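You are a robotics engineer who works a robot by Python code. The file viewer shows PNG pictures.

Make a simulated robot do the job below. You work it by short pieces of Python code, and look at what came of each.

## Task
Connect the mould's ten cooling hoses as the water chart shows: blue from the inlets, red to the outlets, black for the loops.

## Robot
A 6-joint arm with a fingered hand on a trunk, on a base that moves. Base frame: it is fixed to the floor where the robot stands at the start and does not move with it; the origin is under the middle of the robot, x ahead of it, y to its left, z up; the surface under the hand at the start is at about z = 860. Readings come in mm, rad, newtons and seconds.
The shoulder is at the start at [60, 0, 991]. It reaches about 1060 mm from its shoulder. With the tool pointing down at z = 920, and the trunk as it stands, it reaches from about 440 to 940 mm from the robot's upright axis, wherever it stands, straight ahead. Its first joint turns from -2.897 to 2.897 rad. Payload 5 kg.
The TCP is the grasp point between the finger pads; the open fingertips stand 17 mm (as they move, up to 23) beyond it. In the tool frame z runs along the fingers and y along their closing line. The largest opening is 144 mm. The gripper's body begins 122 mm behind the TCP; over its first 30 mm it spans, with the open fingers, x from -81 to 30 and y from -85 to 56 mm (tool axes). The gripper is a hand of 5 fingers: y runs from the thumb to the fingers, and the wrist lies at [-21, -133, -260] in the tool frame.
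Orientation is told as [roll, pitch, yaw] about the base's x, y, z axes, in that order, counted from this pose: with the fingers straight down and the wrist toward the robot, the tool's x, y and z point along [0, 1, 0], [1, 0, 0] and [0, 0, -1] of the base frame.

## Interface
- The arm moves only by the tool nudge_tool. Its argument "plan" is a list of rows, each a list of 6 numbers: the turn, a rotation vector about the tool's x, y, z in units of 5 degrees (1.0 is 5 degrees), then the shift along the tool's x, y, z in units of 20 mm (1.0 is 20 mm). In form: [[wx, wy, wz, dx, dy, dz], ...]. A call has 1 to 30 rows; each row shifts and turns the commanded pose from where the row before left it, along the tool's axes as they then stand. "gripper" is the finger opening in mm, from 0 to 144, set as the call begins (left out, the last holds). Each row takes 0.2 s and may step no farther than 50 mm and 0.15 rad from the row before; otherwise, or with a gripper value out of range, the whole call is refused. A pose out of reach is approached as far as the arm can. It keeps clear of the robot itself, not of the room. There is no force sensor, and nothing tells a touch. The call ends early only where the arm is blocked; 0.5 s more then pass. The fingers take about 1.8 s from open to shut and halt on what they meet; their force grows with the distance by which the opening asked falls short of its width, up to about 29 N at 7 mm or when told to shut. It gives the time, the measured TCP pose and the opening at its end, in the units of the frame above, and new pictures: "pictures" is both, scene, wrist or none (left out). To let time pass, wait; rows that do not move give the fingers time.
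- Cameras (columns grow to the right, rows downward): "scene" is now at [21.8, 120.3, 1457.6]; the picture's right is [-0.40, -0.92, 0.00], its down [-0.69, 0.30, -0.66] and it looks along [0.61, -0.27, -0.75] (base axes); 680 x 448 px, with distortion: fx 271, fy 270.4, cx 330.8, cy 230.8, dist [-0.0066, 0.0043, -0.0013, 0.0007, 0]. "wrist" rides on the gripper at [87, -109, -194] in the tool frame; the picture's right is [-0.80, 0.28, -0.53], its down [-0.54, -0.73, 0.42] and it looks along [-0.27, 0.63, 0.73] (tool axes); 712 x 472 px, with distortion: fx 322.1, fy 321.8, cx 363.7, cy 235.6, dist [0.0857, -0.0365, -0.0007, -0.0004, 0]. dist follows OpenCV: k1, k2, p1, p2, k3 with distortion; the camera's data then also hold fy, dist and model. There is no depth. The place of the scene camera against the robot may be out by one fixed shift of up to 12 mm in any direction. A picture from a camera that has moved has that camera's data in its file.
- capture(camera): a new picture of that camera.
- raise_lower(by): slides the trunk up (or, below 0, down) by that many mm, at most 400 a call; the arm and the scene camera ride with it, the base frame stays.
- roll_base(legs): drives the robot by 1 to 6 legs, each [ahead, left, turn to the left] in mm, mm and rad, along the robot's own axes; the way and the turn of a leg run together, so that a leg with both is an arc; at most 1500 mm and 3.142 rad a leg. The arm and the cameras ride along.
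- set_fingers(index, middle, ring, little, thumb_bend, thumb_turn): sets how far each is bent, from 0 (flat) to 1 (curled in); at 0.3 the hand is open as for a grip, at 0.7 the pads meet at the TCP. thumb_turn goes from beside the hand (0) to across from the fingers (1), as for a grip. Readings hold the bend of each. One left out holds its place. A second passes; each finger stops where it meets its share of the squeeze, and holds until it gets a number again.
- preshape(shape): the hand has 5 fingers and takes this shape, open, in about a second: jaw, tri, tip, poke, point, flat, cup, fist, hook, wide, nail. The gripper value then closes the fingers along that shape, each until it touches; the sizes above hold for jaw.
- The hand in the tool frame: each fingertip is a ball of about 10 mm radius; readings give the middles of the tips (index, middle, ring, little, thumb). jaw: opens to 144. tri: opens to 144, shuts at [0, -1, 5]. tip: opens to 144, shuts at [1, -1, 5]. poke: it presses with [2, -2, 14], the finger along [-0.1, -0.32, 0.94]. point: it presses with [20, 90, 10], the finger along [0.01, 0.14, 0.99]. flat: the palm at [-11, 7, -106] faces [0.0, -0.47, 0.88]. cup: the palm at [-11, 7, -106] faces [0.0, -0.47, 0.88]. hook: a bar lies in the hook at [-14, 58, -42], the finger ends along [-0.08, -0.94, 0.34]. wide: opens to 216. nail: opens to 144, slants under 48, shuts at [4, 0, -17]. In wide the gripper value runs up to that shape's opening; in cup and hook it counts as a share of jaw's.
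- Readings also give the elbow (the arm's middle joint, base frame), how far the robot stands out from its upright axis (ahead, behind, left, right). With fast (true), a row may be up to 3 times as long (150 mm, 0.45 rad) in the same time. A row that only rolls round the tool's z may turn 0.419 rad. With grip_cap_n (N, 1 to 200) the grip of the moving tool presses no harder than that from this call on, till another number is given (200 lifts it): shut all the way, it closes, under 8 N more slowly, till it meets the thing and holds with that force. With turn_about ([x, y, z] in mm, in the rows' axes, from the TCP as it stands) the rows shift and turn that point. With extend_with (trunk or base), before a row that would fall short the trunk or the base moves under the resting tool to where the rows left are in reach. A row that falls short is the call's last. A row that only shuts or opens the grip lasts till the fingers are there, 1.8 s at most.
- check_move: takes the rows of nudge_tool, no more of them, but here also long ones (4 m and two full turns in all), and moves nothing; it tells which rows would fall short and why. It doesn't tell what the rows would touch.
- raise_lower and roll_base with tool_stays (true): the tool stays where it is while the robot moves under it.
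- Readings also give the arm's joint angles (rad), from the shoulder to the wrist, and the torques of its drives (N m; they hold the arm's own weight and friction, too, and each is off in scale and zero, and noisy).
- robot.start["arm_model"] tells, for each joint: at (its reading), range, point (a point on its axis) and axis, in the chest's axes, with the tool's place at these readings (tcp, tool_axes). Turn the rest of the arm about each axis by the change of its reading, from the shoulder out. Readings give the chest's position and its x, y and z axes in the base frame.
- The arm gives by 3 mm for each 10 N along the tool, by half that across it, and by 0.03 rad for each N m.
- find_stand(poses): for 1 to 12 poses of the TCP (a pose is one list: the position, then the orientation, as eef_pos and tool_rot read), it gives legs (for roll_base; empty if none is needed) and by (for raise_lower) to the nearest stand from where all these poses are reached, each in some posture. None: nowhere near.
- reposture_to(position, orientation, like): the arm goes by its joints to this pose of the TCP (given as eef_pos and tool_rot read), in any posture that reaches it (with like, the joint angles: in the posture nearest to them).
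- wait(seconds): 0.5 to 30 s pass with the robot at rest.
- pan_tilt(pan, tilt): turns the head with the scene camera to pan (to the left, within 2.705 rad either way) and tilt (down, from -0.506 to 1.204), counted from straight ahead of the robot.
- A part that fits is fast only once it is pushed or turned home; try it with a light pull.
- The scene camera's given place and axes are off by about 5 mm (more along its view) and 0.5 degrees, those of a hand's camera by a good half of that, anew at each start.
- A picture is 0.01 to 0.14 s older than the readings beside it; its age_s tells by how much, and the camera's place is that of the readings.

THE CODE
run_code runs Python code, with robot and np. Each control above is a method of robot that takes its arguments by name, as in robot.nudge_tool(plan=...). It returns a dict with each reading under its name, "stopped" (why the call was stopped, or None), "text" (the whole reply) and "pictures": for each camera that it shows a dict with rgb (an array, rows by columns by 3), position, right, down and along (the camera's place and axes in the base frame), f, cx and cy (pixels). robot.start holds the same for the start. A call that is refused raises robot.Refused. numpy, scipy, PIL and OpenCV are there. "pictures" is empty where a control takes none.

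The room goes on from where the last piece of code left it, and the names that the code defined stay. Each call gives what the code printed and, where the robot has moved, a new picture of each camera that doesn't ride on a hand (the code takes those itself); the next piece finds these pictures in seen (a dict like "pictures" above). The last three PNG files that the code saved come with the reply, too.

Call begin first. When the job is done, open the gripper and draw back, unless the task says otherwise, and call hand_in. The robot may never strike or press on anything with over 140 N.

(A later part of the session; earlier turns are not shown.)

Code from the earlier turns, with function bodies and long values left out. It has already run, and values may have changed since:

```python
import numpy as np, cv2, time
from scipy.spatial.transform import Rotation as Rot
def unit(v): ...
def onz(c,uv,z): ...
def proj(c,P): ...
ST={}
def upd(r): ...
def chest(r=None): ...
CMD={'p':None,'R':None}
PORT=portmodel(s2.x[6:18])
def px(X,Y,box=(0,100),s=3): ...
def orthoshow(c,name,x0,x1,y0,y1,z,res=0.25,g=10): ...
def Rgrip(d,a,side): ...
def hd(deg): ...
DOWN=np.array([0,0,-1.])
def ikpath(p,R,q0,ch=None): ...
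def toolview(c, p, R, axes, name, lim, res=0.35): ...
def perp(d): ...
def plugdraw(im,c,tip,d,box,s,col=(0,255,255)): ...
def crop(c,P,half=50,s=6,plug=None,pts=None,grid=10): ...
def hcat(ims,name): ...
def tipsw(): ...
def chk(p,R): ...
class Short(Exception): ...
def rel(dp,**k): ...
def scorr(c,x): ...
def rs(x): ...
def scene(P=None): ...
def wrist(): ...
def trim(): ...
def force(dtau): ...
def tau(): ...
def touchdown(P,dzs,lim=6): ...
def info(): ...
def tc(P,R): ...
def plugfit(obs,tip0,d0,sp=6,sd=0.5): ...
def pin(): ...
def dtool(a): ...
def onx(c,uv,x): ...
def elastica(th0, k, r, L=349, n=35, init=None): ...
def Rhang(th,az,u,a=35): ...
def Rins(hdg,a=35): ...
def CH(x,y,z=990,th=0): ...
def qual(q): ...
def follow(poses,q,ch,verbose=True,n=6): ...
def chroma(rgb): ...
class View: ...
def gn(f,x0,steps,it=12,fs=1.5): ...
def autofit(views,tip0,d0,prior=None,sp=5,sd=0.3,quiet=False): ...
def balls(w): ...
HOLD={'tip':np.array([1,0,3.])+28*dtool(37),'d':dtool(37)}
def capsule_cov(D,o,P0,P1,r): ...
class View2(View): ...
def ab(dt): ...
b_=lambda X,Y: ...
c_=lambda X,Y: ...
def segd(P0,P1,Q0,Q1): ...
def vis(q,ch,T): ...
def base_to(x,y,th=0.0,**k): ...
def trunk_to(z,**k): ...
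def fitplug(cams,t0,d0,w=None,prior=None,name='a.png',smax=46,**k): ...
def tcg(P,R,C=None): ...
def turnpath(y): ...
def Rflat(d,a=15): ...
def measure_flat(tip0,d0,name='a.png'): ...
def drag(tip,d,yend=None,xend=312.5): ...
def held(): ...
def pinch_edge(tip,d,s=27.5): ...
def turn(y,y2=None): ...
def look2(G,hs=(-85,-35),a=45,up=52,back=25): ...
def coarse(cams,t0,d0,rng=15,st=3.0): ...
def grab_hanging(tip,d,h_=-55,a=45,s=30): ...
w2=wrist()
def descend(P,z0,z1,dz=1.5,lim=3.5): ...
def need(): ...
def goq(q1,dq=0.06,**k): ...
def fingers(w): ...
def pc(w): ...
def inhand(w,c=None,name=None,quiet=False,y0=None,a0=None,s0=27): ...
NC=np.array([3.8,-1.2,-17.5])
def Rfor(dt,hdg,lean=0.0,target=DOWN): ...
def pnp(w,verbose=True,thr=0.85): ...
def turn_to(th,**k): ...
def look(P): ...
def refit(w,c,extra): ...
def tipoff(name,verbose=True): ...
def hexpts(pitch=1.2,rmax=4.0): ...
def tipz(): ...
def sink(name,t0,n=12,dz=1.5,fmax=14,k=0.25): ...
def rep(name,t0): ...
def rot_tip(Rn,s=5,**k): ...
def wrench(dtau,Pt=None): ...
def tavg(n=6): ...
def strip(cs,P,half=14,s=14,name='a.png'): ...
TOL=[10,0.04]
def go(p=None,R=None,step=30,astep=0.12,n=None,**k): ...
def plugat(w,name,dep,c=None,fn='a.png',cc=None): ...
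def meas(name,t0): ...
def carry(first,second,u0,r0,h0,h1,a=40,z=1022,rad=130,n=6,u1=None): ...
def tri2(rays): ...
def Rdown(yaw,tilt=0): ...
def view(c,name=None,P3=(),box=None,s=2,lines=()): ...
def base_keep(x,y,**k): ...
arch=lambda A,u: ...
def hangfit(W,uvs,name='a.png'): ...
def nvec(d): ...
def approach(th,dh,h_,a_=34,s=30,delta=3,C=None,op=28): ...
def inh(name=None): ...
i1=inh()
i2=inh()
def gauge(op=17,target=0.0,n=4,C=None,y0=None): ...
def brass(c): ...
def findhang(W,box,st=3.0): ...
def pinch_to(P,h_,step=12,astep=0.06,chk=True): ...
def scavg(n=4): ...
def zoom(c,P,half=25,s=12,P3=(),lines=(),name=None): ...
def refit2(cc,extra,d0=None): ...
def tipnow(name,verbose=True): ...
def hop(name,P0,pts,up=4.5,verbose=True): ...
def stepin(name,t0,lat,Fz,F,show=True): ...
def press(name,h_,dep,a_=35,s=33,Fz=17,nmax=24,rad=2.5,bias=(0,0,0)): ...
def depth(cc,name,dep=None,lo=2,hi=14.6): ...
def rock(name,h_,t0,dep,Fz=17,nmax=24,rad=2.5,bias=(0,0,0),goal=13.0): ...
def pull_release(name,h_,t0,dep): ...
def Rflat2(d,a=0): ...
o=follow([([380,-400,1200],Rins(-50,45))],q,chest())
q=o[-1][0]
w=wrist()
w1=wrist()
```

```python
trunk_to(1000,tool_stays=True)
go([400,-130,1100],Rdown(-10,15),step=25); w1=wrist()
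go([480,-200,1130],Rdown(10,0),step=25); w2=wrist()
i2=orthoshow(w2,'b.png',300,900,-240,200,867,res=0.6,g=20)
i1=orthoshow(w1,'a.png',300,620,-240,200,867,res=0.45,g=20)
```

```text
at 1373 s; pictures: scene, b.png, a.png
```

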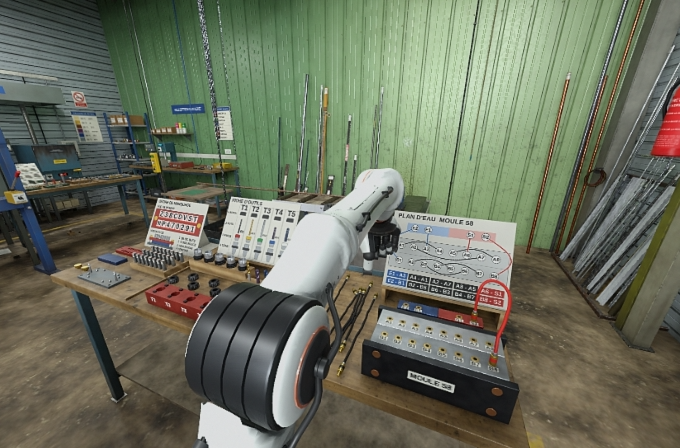

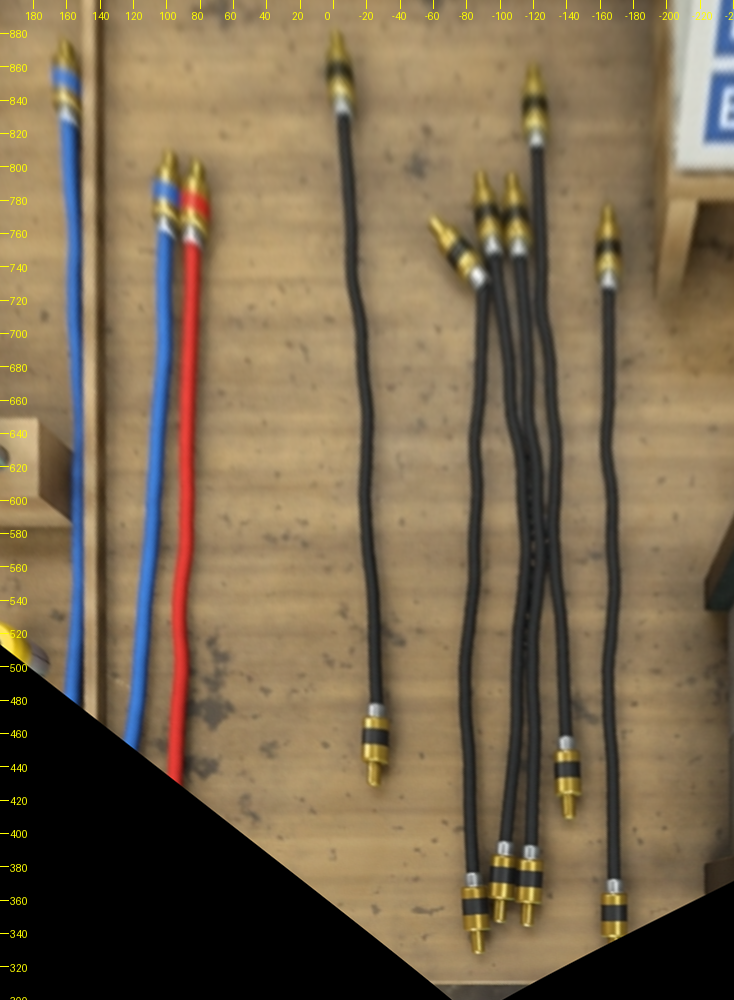

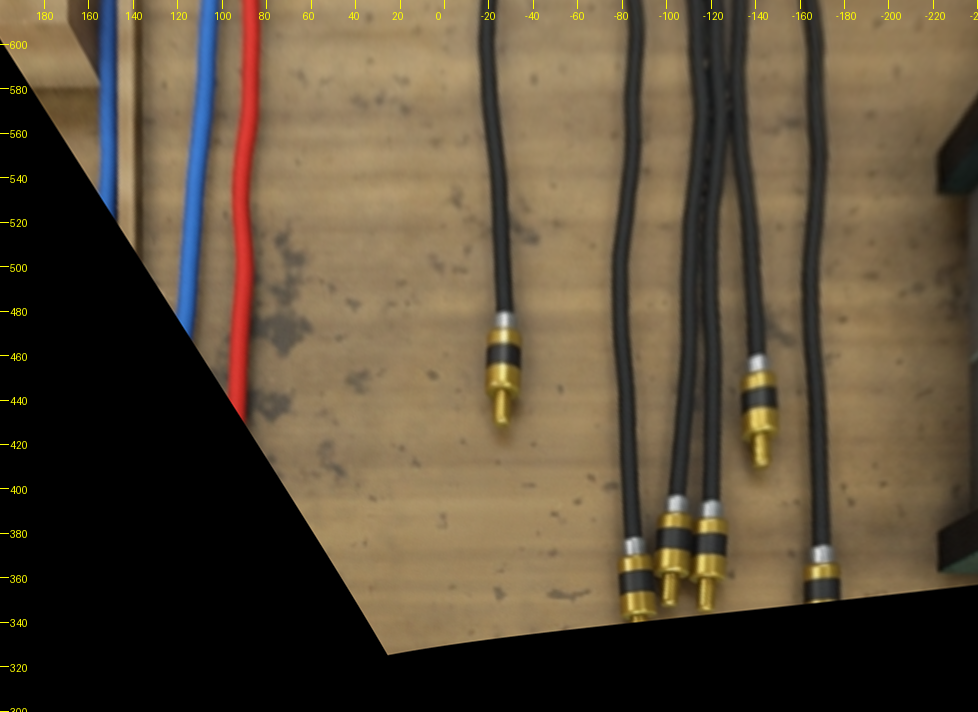

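```python
def flatfit(tip0,d0,a=5):
    tip0=np.array([tip0[0],tip0[1],869.]); d0=unit(d0); R=Rflat2(d0,a)
    go(tip0-d0*31+R[:,1]*-30+[0,0,45],R,step=25); w=wrist()
    t0_=coarse([w],tip0,d0,rng=6,st=2); t0_=onz(w,proj(w,t0_),869)
    return fitplug([w],t0_,d0,prior=lambda t,d:[(t[2]-869)/0.05,d[2]/0.002],name='a.png')
def nailpick(t,d,a=5,s=30,op=27):
    d=unit([d[0],d[1],0]); R=Rflat2(d,a); g=t-s*d; g[2]=871.5; P=tcg(g,R,NC)
    go(P+[0,0,25],R,step=15,gripper=op); trim()
    w=descend(P,P[2]+5,P[2]-5); i0=crop(w,g,40,5,(t,d))
    HOLD['tip']=w['R'].T@(t-w['p']); HOLD['d']=w['R'].T@d
    go(gripper=0,grip_cap_n=5); upd(robot.wait(seconds=0.5)); print('sep',held()); need()
    rel([0,0,16],step=8); go(grip_cap_n=200); upd(robot.wait(seconds=0.5)); need()
    return hcat([i0,inh()],'b.png')
go([440,-60,1000],Rflat2([-1,0,0],5),step=25,gripper=30)
base_keep(-120,-300,tool_stays=True); trunk_to(830,tool_stays=True)
t,d=flatfit([429,-25],[-1,0.02,0])
```

```text
fit tip [428.727 -23.346 868.998] d [-0.999  0.034  0.   ] rms 0.43 sd [0.084 0.17  0.071 0.012 0.002]
at 1382 s; pictures: scene, a.png
```

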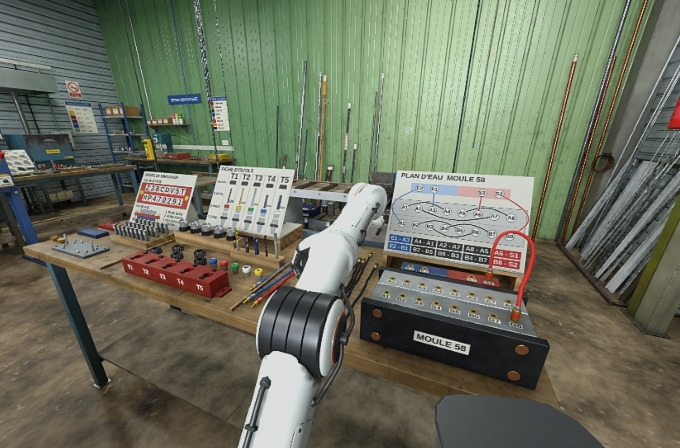

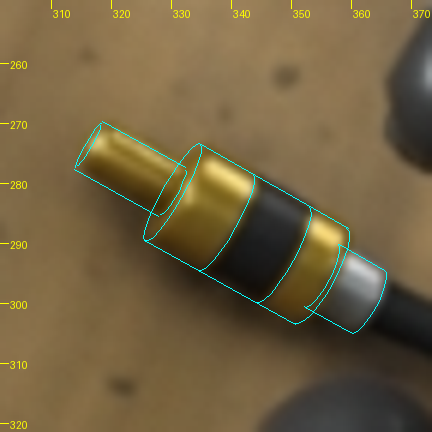

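```python
_=nailpick(t,d,a=15,s=31)
```

```text
trim [-0.824 -1.34   1.635] [-0.005 -0.003 -0.002]
stop z 854.1127856685517 F [ 0.417 -1.117  4.875] lag [1.216 0.901 0.124] tips [461.835   1.495 870.671 461.381 -47.419 872.192]
sep 32.2
a 11.5 b -5.5 s 31.5 delta 6.5 sep 29.0 tips [  4.8  11.3 -17.1   3.2 -17.7 -17.6]
at 1391 s; pictures: scene, b.png
```

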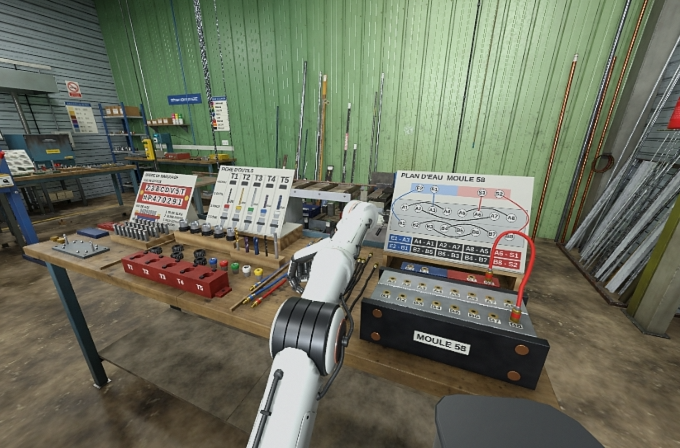

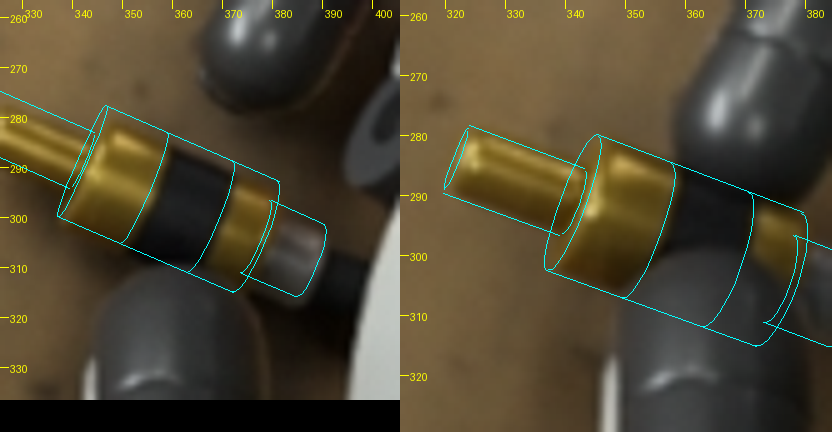

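```python
def Rtilt(th,h_,a_=10):
    """plug's tip th degrees below level, hose side toward heading h_"""
    t=np.radians(th); d=-np.cos(t)*hd(h_)+np.sin(t)*DOWN; side=np.sin(t)*hd(h_)+np.cos(t)*DOWN
    return Rgrip(d,np.radians(a_),side)
def upright(x,y):
    ims=[]
    for P,th_,h_ in [([x,y,950],8,0),([x-10,y,1030],35,0),([x-25,y,1100],65,-12),([x-40,y,1160],90,-25)]:
        R=Rtilt(th_,h_); go(tcg(P,R,NC),R,step=12,astep=0.06); need(); ims.append(inh())
    return ims
ims=upright(460,-24); upd(robot.wait(seconds=2)); hcat(ims,'a.png'); c=scene([480,-60,1050]); _=zoom(c,[480,-60,1050],110,3.5,name='b.png'); print(ST['r']['joint angles'])
```

```text
a 10.1 b -6.1 s 31.0 delta 7.3 sep 28.6 tips [  4.4  10.9 -14.3   3.2 -17.7 -17.6]
a 7.1 b 0.3 s 31.2 delta 5.6 sep 27.1 tips [  6.2  10.3 -14.9   2.6 -16.8 -17.2]
a 2.4 b -0.9 s 30.9 delta 7.5 sep 27.6 tips [  4.9  10.8 -14.2   3.4 -16.8 -16.4]
a 17.5 b 10.6 s 31.9 delta 7.3 sep 27.9 tips [  4.9  10.8 -14.2   4.  -17.1 -17. ]
[1.304, -0.262, 0.0, 1.819, -1.288, 0.475, -0.393]
at 1407 s; pictures: scene, a.png, b.png
```

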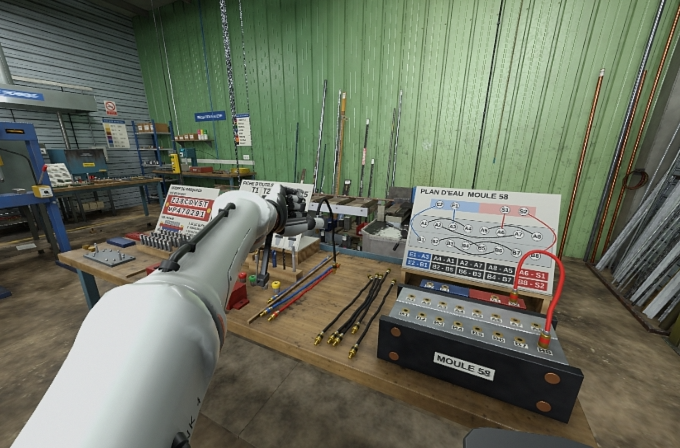

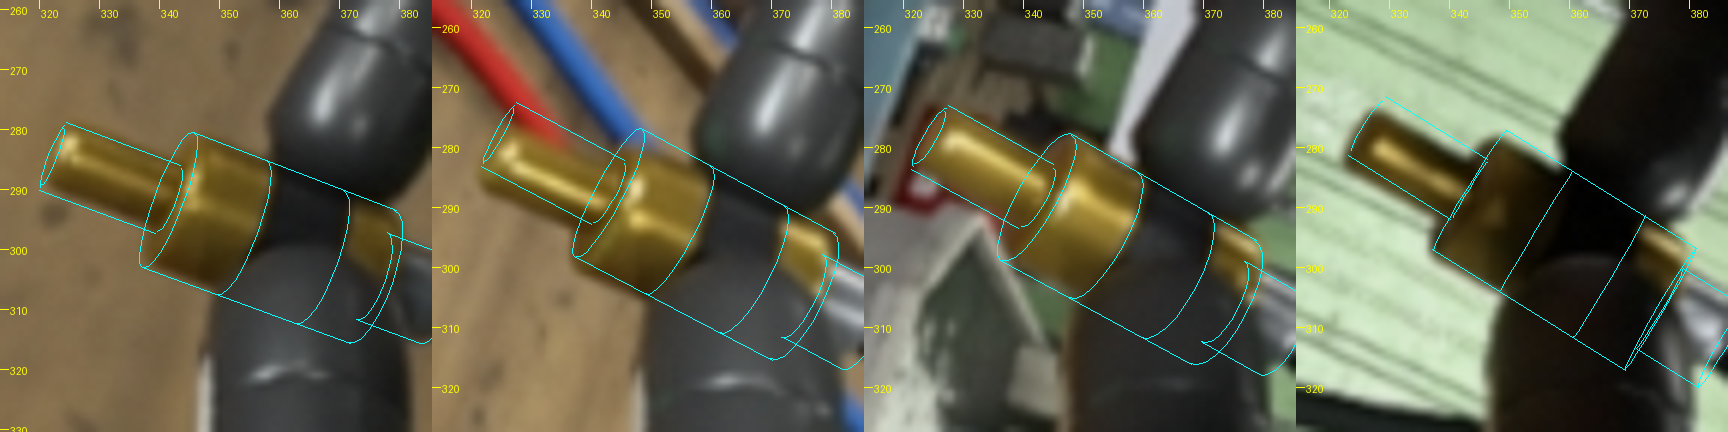

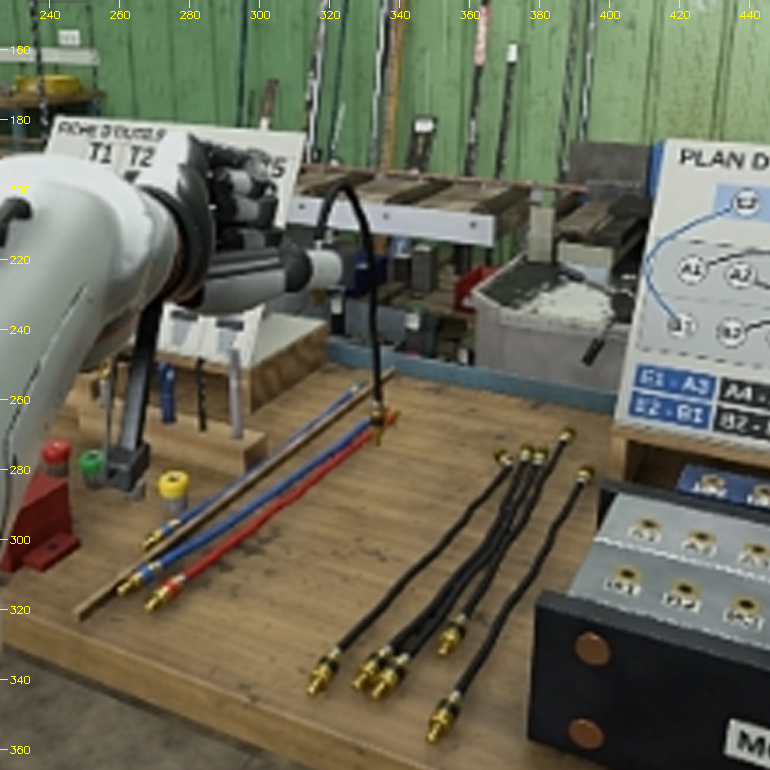

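```python
def Rlean(h_,u,tilt,dt=None):
    """in-hand direction dt upright at heading h_, then the plug's top leaned by tilt toward u"""
    R=Rfor(HOLD['d'] if dt is None else dt,h_); ax=np.cross([0,0,1.],hd(u))
    return Rot.from_rotvec(ax*np.radians(tilt)).as_matrix()@R
HOLD['d']=dtool(4); HOLD['tip']=NC+31*HOLD['d']+6*nvec(HOLD['d'])
P=np.array([440,-24,1170.]); ims=[]
def st(h_,u,tilt,wt=2):
    R=Rlean(h_,u,tilt); go(tcg(P,R,NC),R,step=12,astep=0.04); need(); upd(robot.wait(seconds=wt)); c=scene()
    ims.append(zoom(c,P+[0,-40,-90],75,2.6,[P+165*hd(k)+[0,0,-225] for k in (-55,-100,-145,-190)]))
_=scene(P+[0,-40,-90])
st(-55,0,0); st(-55,-145,15); st(-55,-180,15); st(-55,0,0,4)
hcat(ims,'a.png'); _=inh().save('b.png')
```

```text
a 7.2 b 11.8 s 31.7 delta 7.4 sep 27.5 tips [  5.3  10.5 -15.2   2.  -17.  -16.4]
at 1429 s; pictures: scene, a.png, b.png
```

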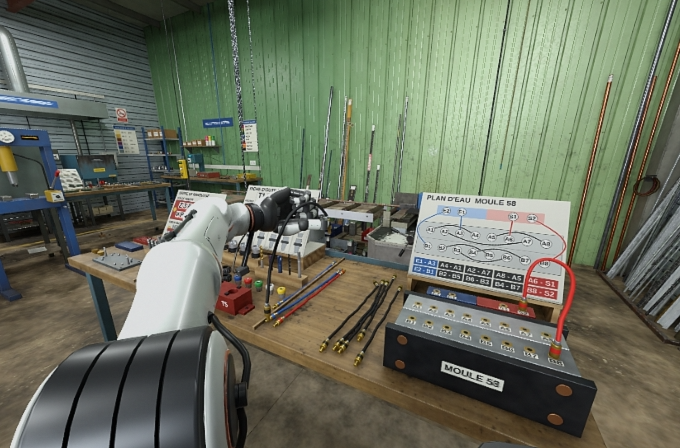

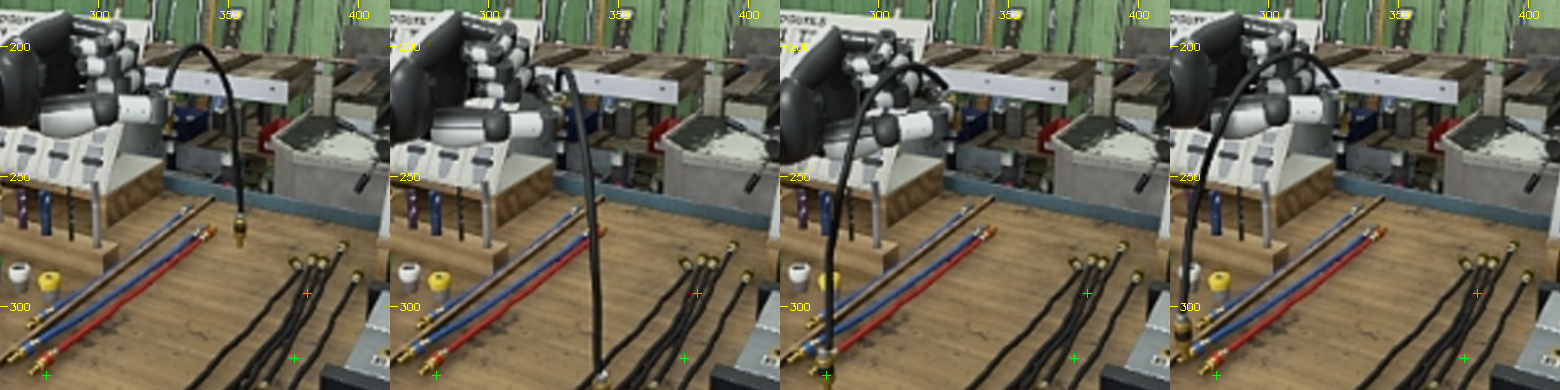

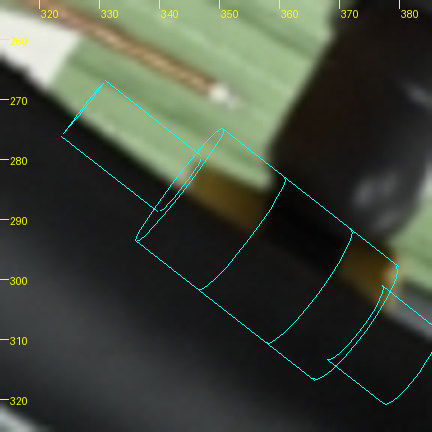

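```python
c=scavg(3); w=wrist()
hcat([zoom(c,P,30,10,[P]),view(w,s=1.2)],'a.png'); print(c['position'],c['along'])
```

```text
[-154.808 -365.164 1346.229] [ 0.846  0.453 -0.281]
at 1429 s; pictures: a.png
```

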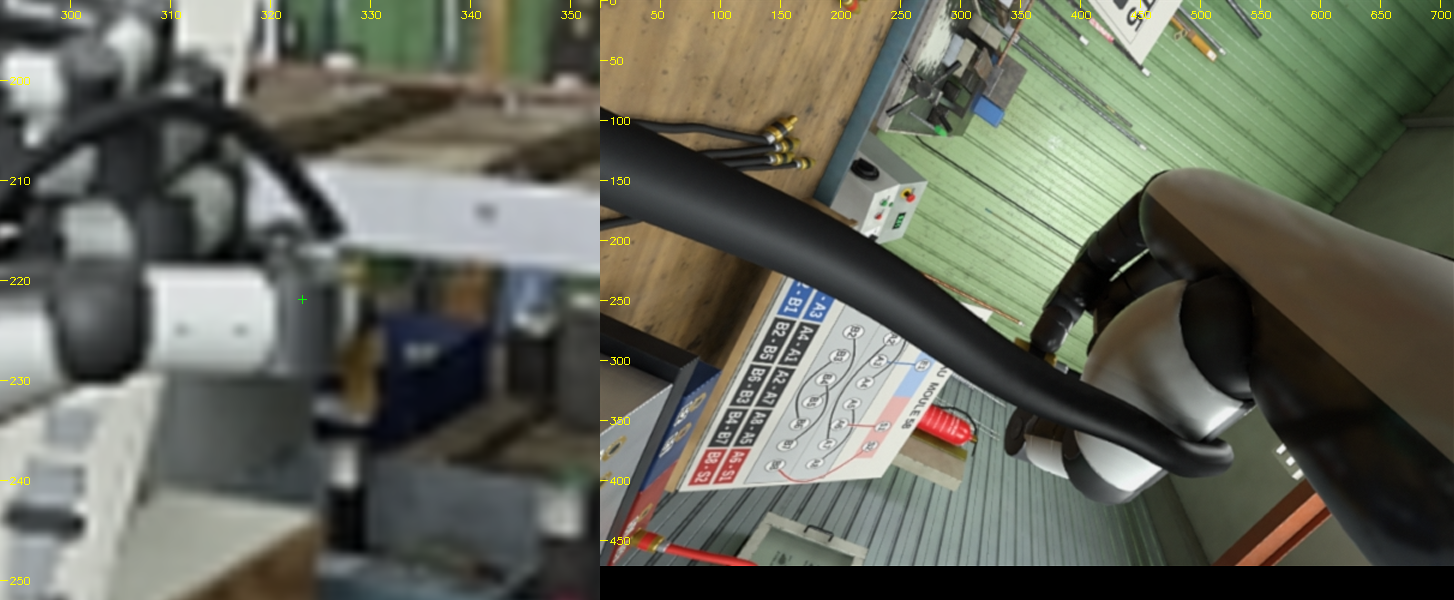

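```python
HOLD['d']=dtool(16); HOLD['tip']=NC+31*HOLD['d']+7*nvec(HOLD['d']); ims=[]
st(-68,-160,10,3); st(-68,-170,8,3)
w=wrist(); c=scavg(3); i1=inh()
hcat(ims+[zoom(c,P,19.5,10,[P])],'a.png'); hcat([view(w,s=1.0),i1],'b.png')
```

```text
a -31.9 b -13.8 s 25.7 delta 18.1 sep 27.6 tips [  5.   10.4 -15.3   3.  -17.2 -17. ]
at 1438 s; pictures: scene, a.png, b.png
```

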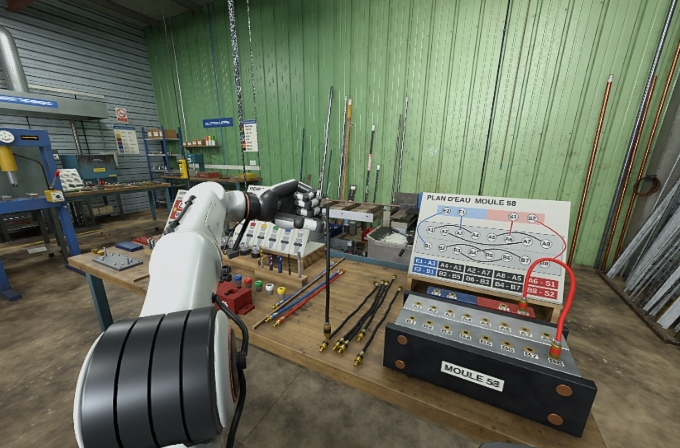

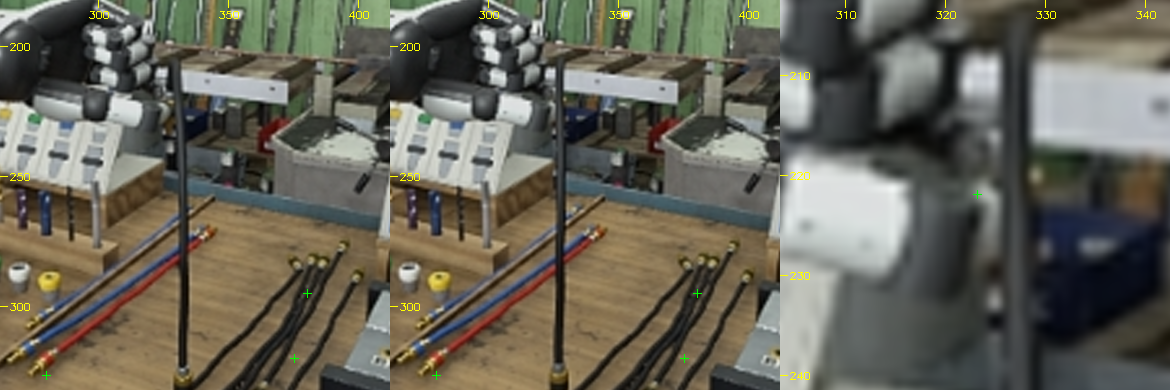

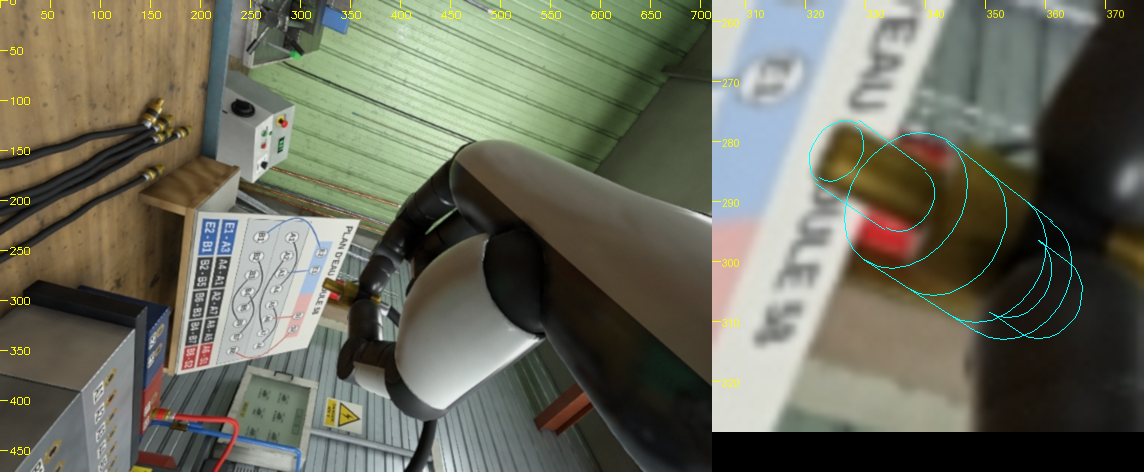

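```python
HOLD['d']=dtool(14); HOLD['tip']=NC+31*HOLD['d']+7*nvec(HOLD['d'])
def at(P,h_,u,tilt,**k):
    R=Rlean(h_,u,tilt); go(np.array(P,float)-R@HOLD['tip'],R,**{'step':12,'astep':0.04,**k}); need()
at([410,-24,1140],-68,175,8)
base_keep(-130,-700); need(); trunk_to(700,tool_stays=True); need()
at([440,-440,1090],-68,172,8); upd(robot.wait(seconds=3))
w=wrist(); cc=pnp(w) or w; c=scene([420,-470,1000]); c=scavg(3)
t=cc['p']+cc['R']@HOLD['tip']; d=cc['R']@HOLD['d']
hcat([crop(cc,t-20*d,36,6,(t,d)),crop(c,t-20*d,18,12,(t,d)),zoom(c,[400,-470,980],108,2)],'a.png'); _=view(w,'b.png',s=1.2)
```

```text
pnp 11 A3 B3 A4 B4 A5 B5 A6 B6 A7 B7 A8 shift [-0.358 -0.652 -0.667] rot [ 0.446 -0.99  -0.323] rms 0.10
at 1450 s; pictures: scene, a.png, b.png
```

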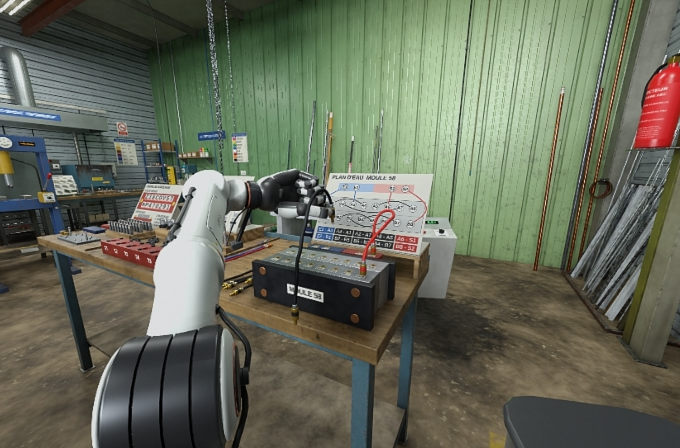

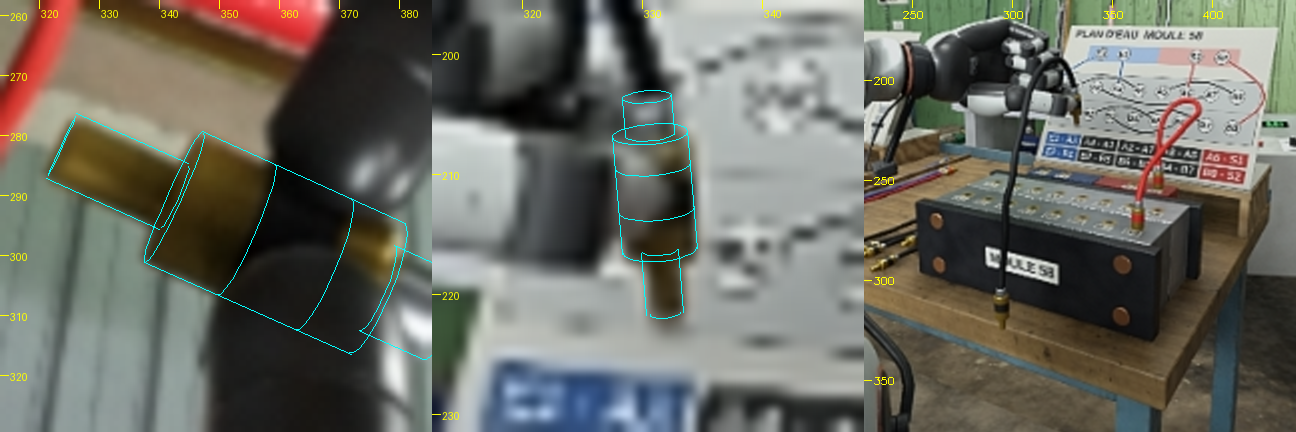

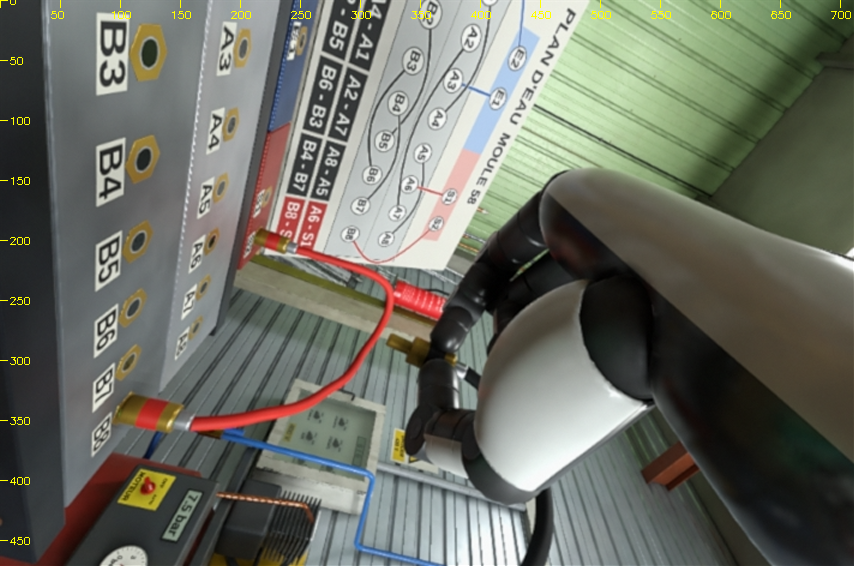

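```python
def fit2(cc,c,name=None,py=3.0):
    t0=cc['p']+cc['R']@HOLD['tip']; d0=cc['R']@HOLD['d']; dp=HOLD['d'].copy(); tp=HOLD['tip'].copy()
    def prior(t,d):
        tt=cc['R'].T@(t-cc['p']); dt=cc['R'].T@d; g=tt-dt*((tt-NC)@dt); return np.r_[(g[1]+0.5)/0.5,(dt-dp)/0.08,(tt-tp)/py]
    for k in range(2):
        V=[View2(cc,t0,d0,smax=42,sig=1.4,pad=4-k).setup(fingers(cc))]
        if c is not None: V.append(View2(c,t0,d0,smax=48,sig=1.0,pad=2).setup(fingers(cc)))
        t0,d0=autofit(V,t0,d0,prior,quiet=True)
    tt=cc['R'].T@(t0-cc['p']); dt=cc['R'].T@d0; HOLD['tip'],HOLD['d']=tt,dt; s_=(tt-NC)@dt
    print('in hand: tip',tt,'a %.1f b %.1f'%ab(dt),'s %.1f'%s_,'off',tt-s_*dt-NC,'lean',np.degrees(-d0[:2]).round(1))
    return hcat([crop(cc,t0-20*d0,36,6,(t0,d0))]+([crop(c,t0-20*d0,18,12,(t0,d0))] if c is not None else []),name)
i1=fit2(cc,c)
at([440,-450,1010],-62,175,8); at([496,-460,1005],-62,175,8); upd(robot.wait(seconds=2))
w=wrist(); cc=pnp(w) or w; c=scene([420,-470,960]); c=scavg(3); i2=fit2(cc,c)
hcat([i1,i2],'a.png'); hcat([zoom(c,[380,-470,920],100,3),view(w,s=1.2)],'b.png')
```

```text
in hand: tip [31.927 -0.139 -1.715] a 14.8 b 1.8 s 31.2 off [-2.065  0.067  7.786] lean [-10.1   1. ]
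pnp: too few []
in hand: tip [31.82  -1.614 -0.922] a 15.7 b -0.1 s 31.5 off [-2.267 -0.368  8.071] lean [-6.4  2.2]
at 1457 s; pictures: scene, a.png, b.png
```

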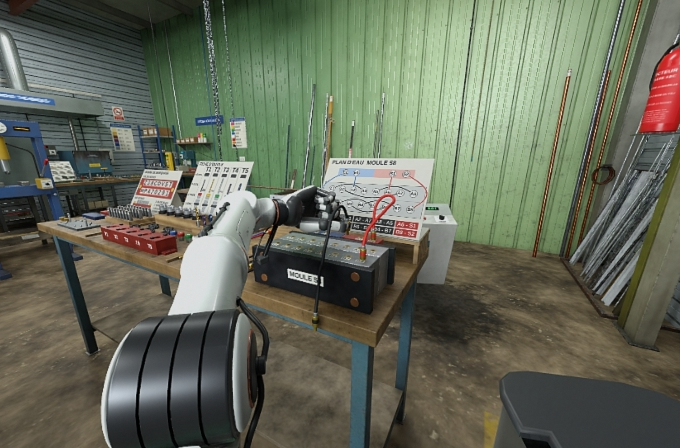

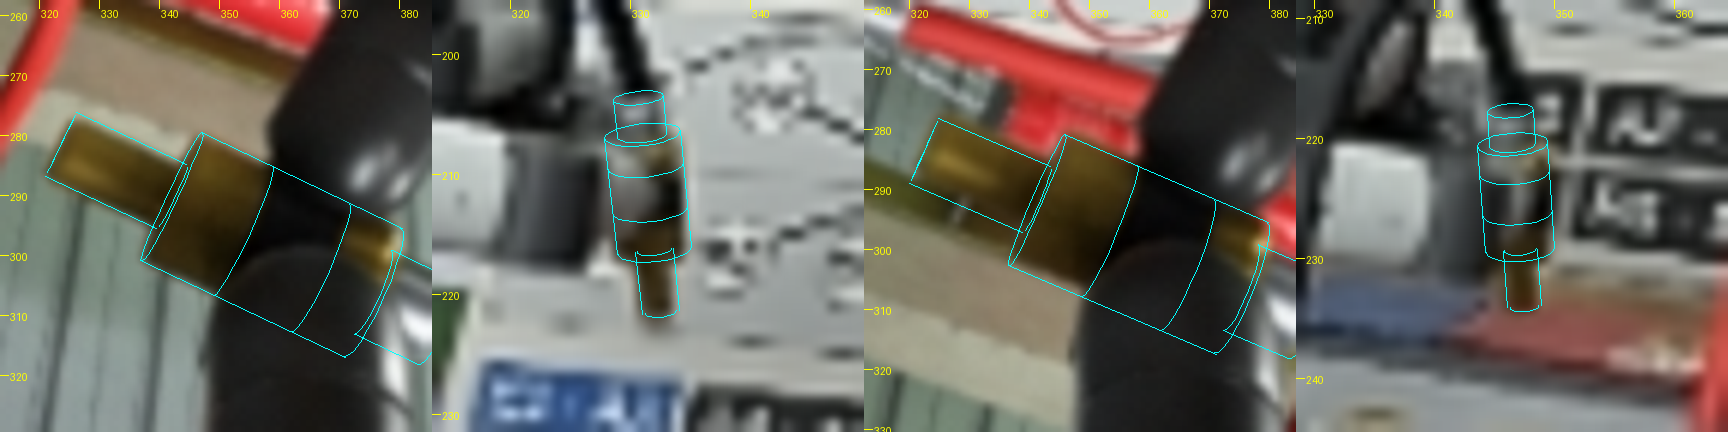

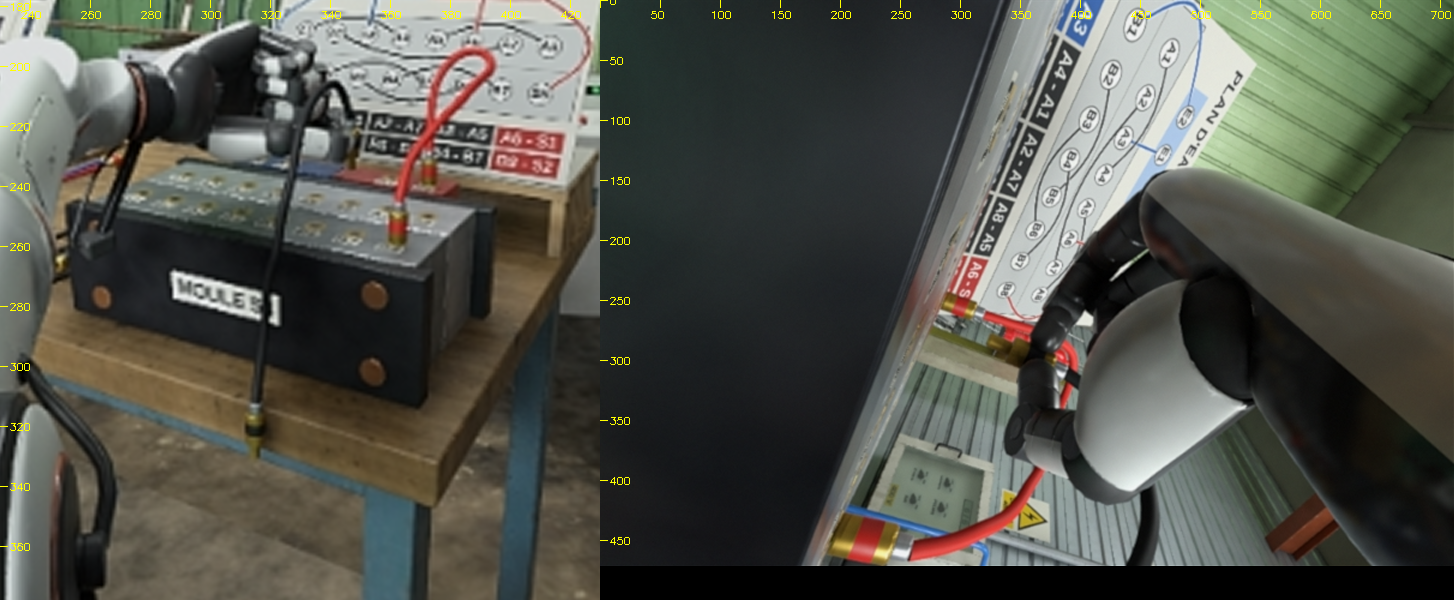

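```python
def find_hole(name,h_,u,tilt,off,pts=None,zs=8):
    P=PORT[name]; R=Rlean(h_,u,tilt)
    go(P+[0,0,zs]-R@HOLD['tip']-off,R,step=8,astep=0.03); need(); trim()
    t0=tau()
    for i in range(12):
        rel([0,0,-3 if i==0 else -1.5]); F=force(tau()-t0); w=wrist(); e=w['p']+w['R']@HOLD['tip']+off-P
        if F[2]>3.5 or e[2]<-3.2: break
    print('touch',F.round(1),e.round(1))
    if e[2]<-2.3: return t0
    zs0=e[2]; P0=CMD['p'].copy(); P0[2]+=(F[2]-4)*0.5
    for k,(dx,dy) in enumerate(pts or hexpts()[1:19]):
        go([CMD['p'][0],CMD['p'][1],P0[2]+4.0]); go(P0+[dx,dy,4.0]); t0=tau()
        go(P0+[dx,dy,-1.0],n=2); F=force(tau()-t0); w=wrist(); e=w['p']+w['R']@HOLD['tip']+off-P; need()
        print(k,'%.1f %.1f'%(dx,dy),'F',F.round(1),'tip',e.round(1),'sep %.1f'%held())
        if F[2]<3.3 and e[2]<zs0-1.0: return t0
    raise Short('no hole')
OFF=np.array([-0.3,-1.0,-0.6])
t0=find_hole('A6',-62,175,3,OFF)
w=wrist(); c=scavg(3); t=w['p']+w['R']@HOLD['tip']+OFF; d=w['R']@HOLD['d']
hcat([crop(w,t-OFF-20*d,36,6,(t-OFF,d)),crop(c,t-20*d,18,12,(t,d)),zoom(c,[380,-470,920],108,2)],'a.png')
```

```text
trim [ 0.824 -0.433 -0.534] [-0.001 -0.004  0.002]
touch [ 0.7 -2.7  4. ] [-0.4  0.5 -4.4]
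at 1465 s; pictures: scene, a.png
```

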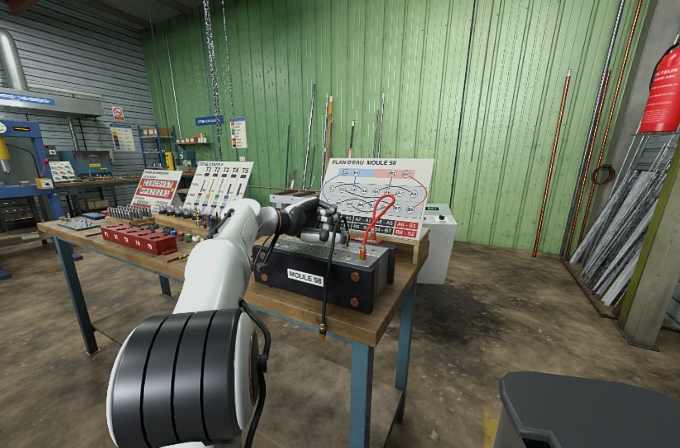

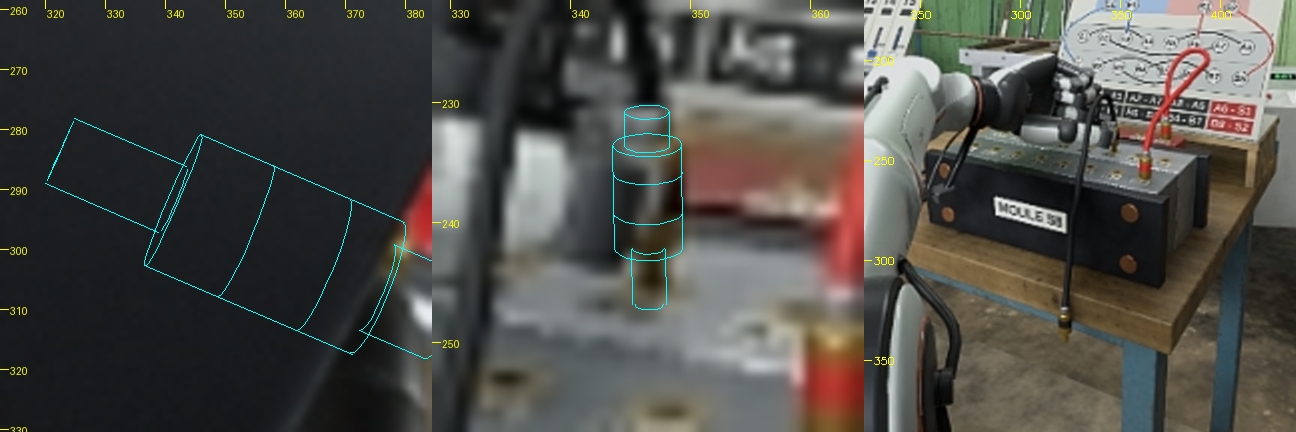

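```python
def pivot(da,t0,name,step=3):
    G=HOLD['tip']-31*HOLD['d']; Gw=CMD['p']+CMD['R']@G; R0=CMD['R'].copy(); n=int(round(abs(da)/step))
    for i in range(1,n+1):
        R=R0@Rot.from_rotvec([0,np.radians(da*i/n),0]).as_matrix(); go(Gw-R@G,R); need(); print(i,force(tau()-t0).round(1),'sep %.1f'%held())
    Rr=Rot.from_rotvec([0,-np.radians(da),0]).as_matrix(); HOLD['tip']=G+Rr@(HOLD['tip']-G); HOLD['d']=Rr@HOLD['d']
print(ab(Rot.from_rotvec([0,-np.radians(15),0]).as_matrix()@HOLD['d']))
TOL[:]=[30,0.09]; pivot(18,t0,'A6')
w=wrist(); c=scavg(3); t=w['p']+w['R']@HOLD['tip']+OFF; d=w['R']@HOLD['d']
hcat([crop(w,t-OFF-20*d,36,6,(t-OFF,d)),crop(c,t-20*d,18,12,(t,d)),zoom(c,[380,-470,920],108,2)],'a.png'); print(w['position'])
```

```text
(np.float64(30.68906521107231), np.float64(-0.08409061913998443))
1 [ 1.5 -3.3  2.8] sep 28.9
2 [ 2.1 -4.9  3.1] sep 28.9
3 [-0.4 -6.4  3.3] sep 28.9
4 [ 0.5 -5.9  3.6] sep 28.9
5 [ 0.7 -6.4  2.8] sep 28.9
6 [ 0.7 -6.4  2.2] sep 28.9
[ 305.432 -332.723 1017.698]
at 1469 s; pictures: scene, a.png
```

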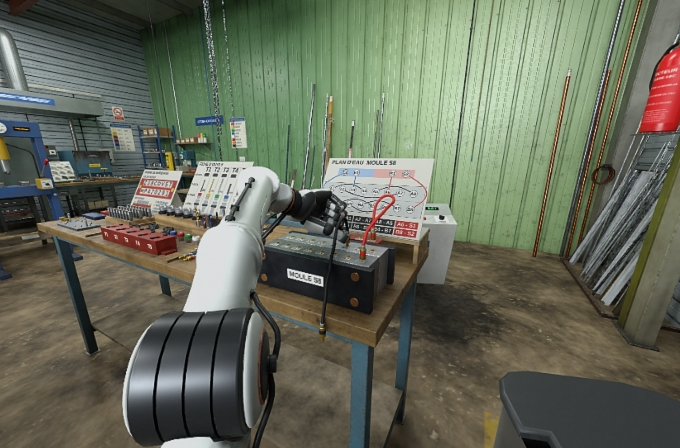

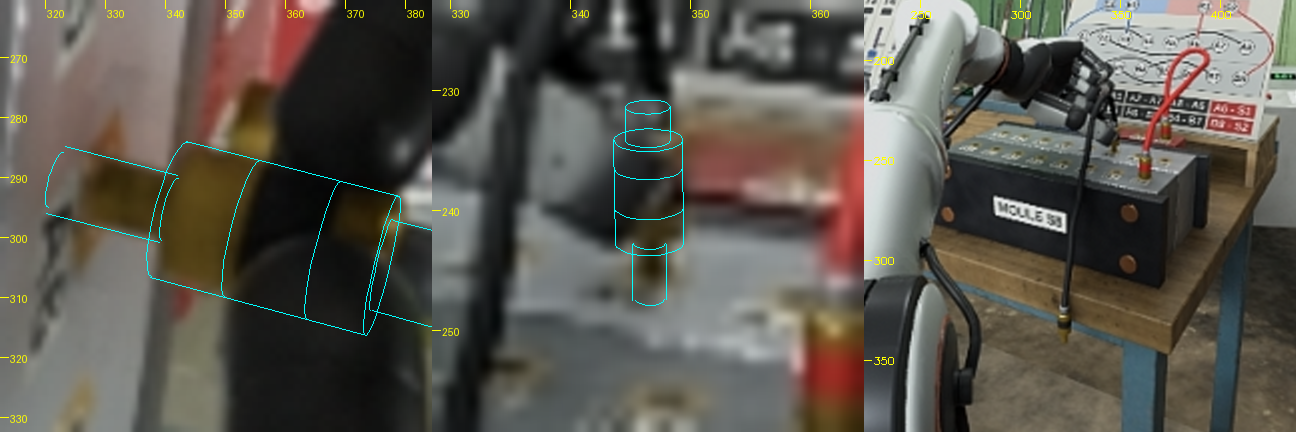

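```python
pivot(-3,t0,'A6')
for i in range(5):
    rel([0,0,2]); F=force(tau()-t0); w=wrist(); print(F.round(1),(w['p']+w['R']@HOLD['tip']+OFF-PORT['A6']).round(1),'sep %.1f'%held())
    if F[2]<-7: break
w=wrist(); cc=pnp(w) or w; c=scavg(3); _=fit2(cc,c,'a.png')
```

```text
1 [-0.5 -3.8  1.4] sep 28.9
[-1.9 -4.1 -0.9] [-1.   1.  -4.8] sep 28.9
[-2.6 -4.2  0.2] [-0.7 -0.  -3.3] sep 28.9
[-1.9 -2.2  2. ] [-1.2  1.7 -0.4] sep 27.6
[-1.6 -2.4  0. ] [-0.3  1.   1.5] sep 27.6
[-1.2 -0.6  0.4] [-0.9  1.5  3.9] sep 27.6
pnp 8 A2 A3 B3 A4 B4 B5 B6 B7 shift [ 0.259 -1.757 -1.611] rot [ 1.411 -0.871 -0.258] rms 0.21
in hand: tip [30.036 -0.337  0.899] a 33.6 b 0.7 s 32.0 off [-0.462  0.497  0.685] lean [-4.8  2.1]
at 1473 s; pictures: scene, a.png
```

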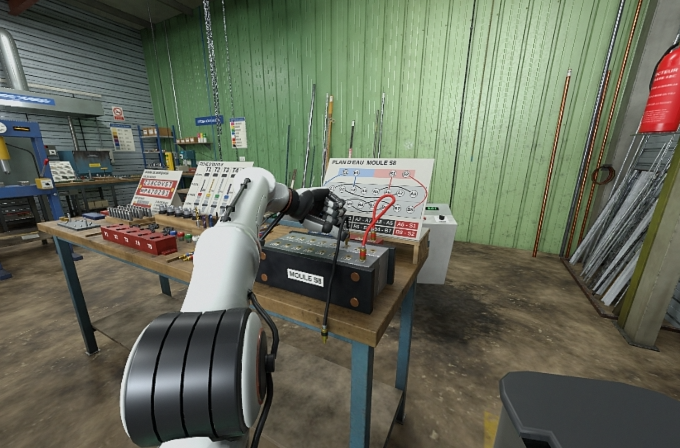

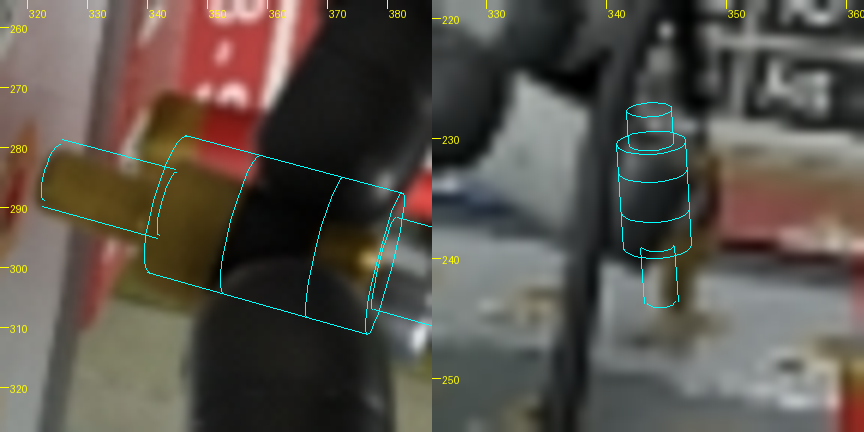

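```python
def seat(a,s=31.5,dl=7.8,b=0,y=-1):
    d=dtool(a); d=unit(d+[0,np.tan(np.radians(b)),0]); HOLD['d']=d; HOLD['tip']=NC+s*d+dl*nvec(d)+[0,y+1.2,0]
seat(19); rel([0,0,12]); w=wrist(); cc=pnp(w) or w; c=scavg(3); _=fit2(cc,c,'a.png')
```

```text
pnp 10 A2 A3 B3 A4 B4 A5 B5 B6 A7 B7 shift [ 0.303 -0.709 -0.678] rot [ 1.374 -1.302  1.286] rms 0.14
in hand: tip [29.028  0.124  0.44 ] a 37.0 b 3.8 s 31.0 off [ 0.551 -0.72  -0.653] lean [-9.1  3.7]
at 1474 s; pictures: scene, a.png
```

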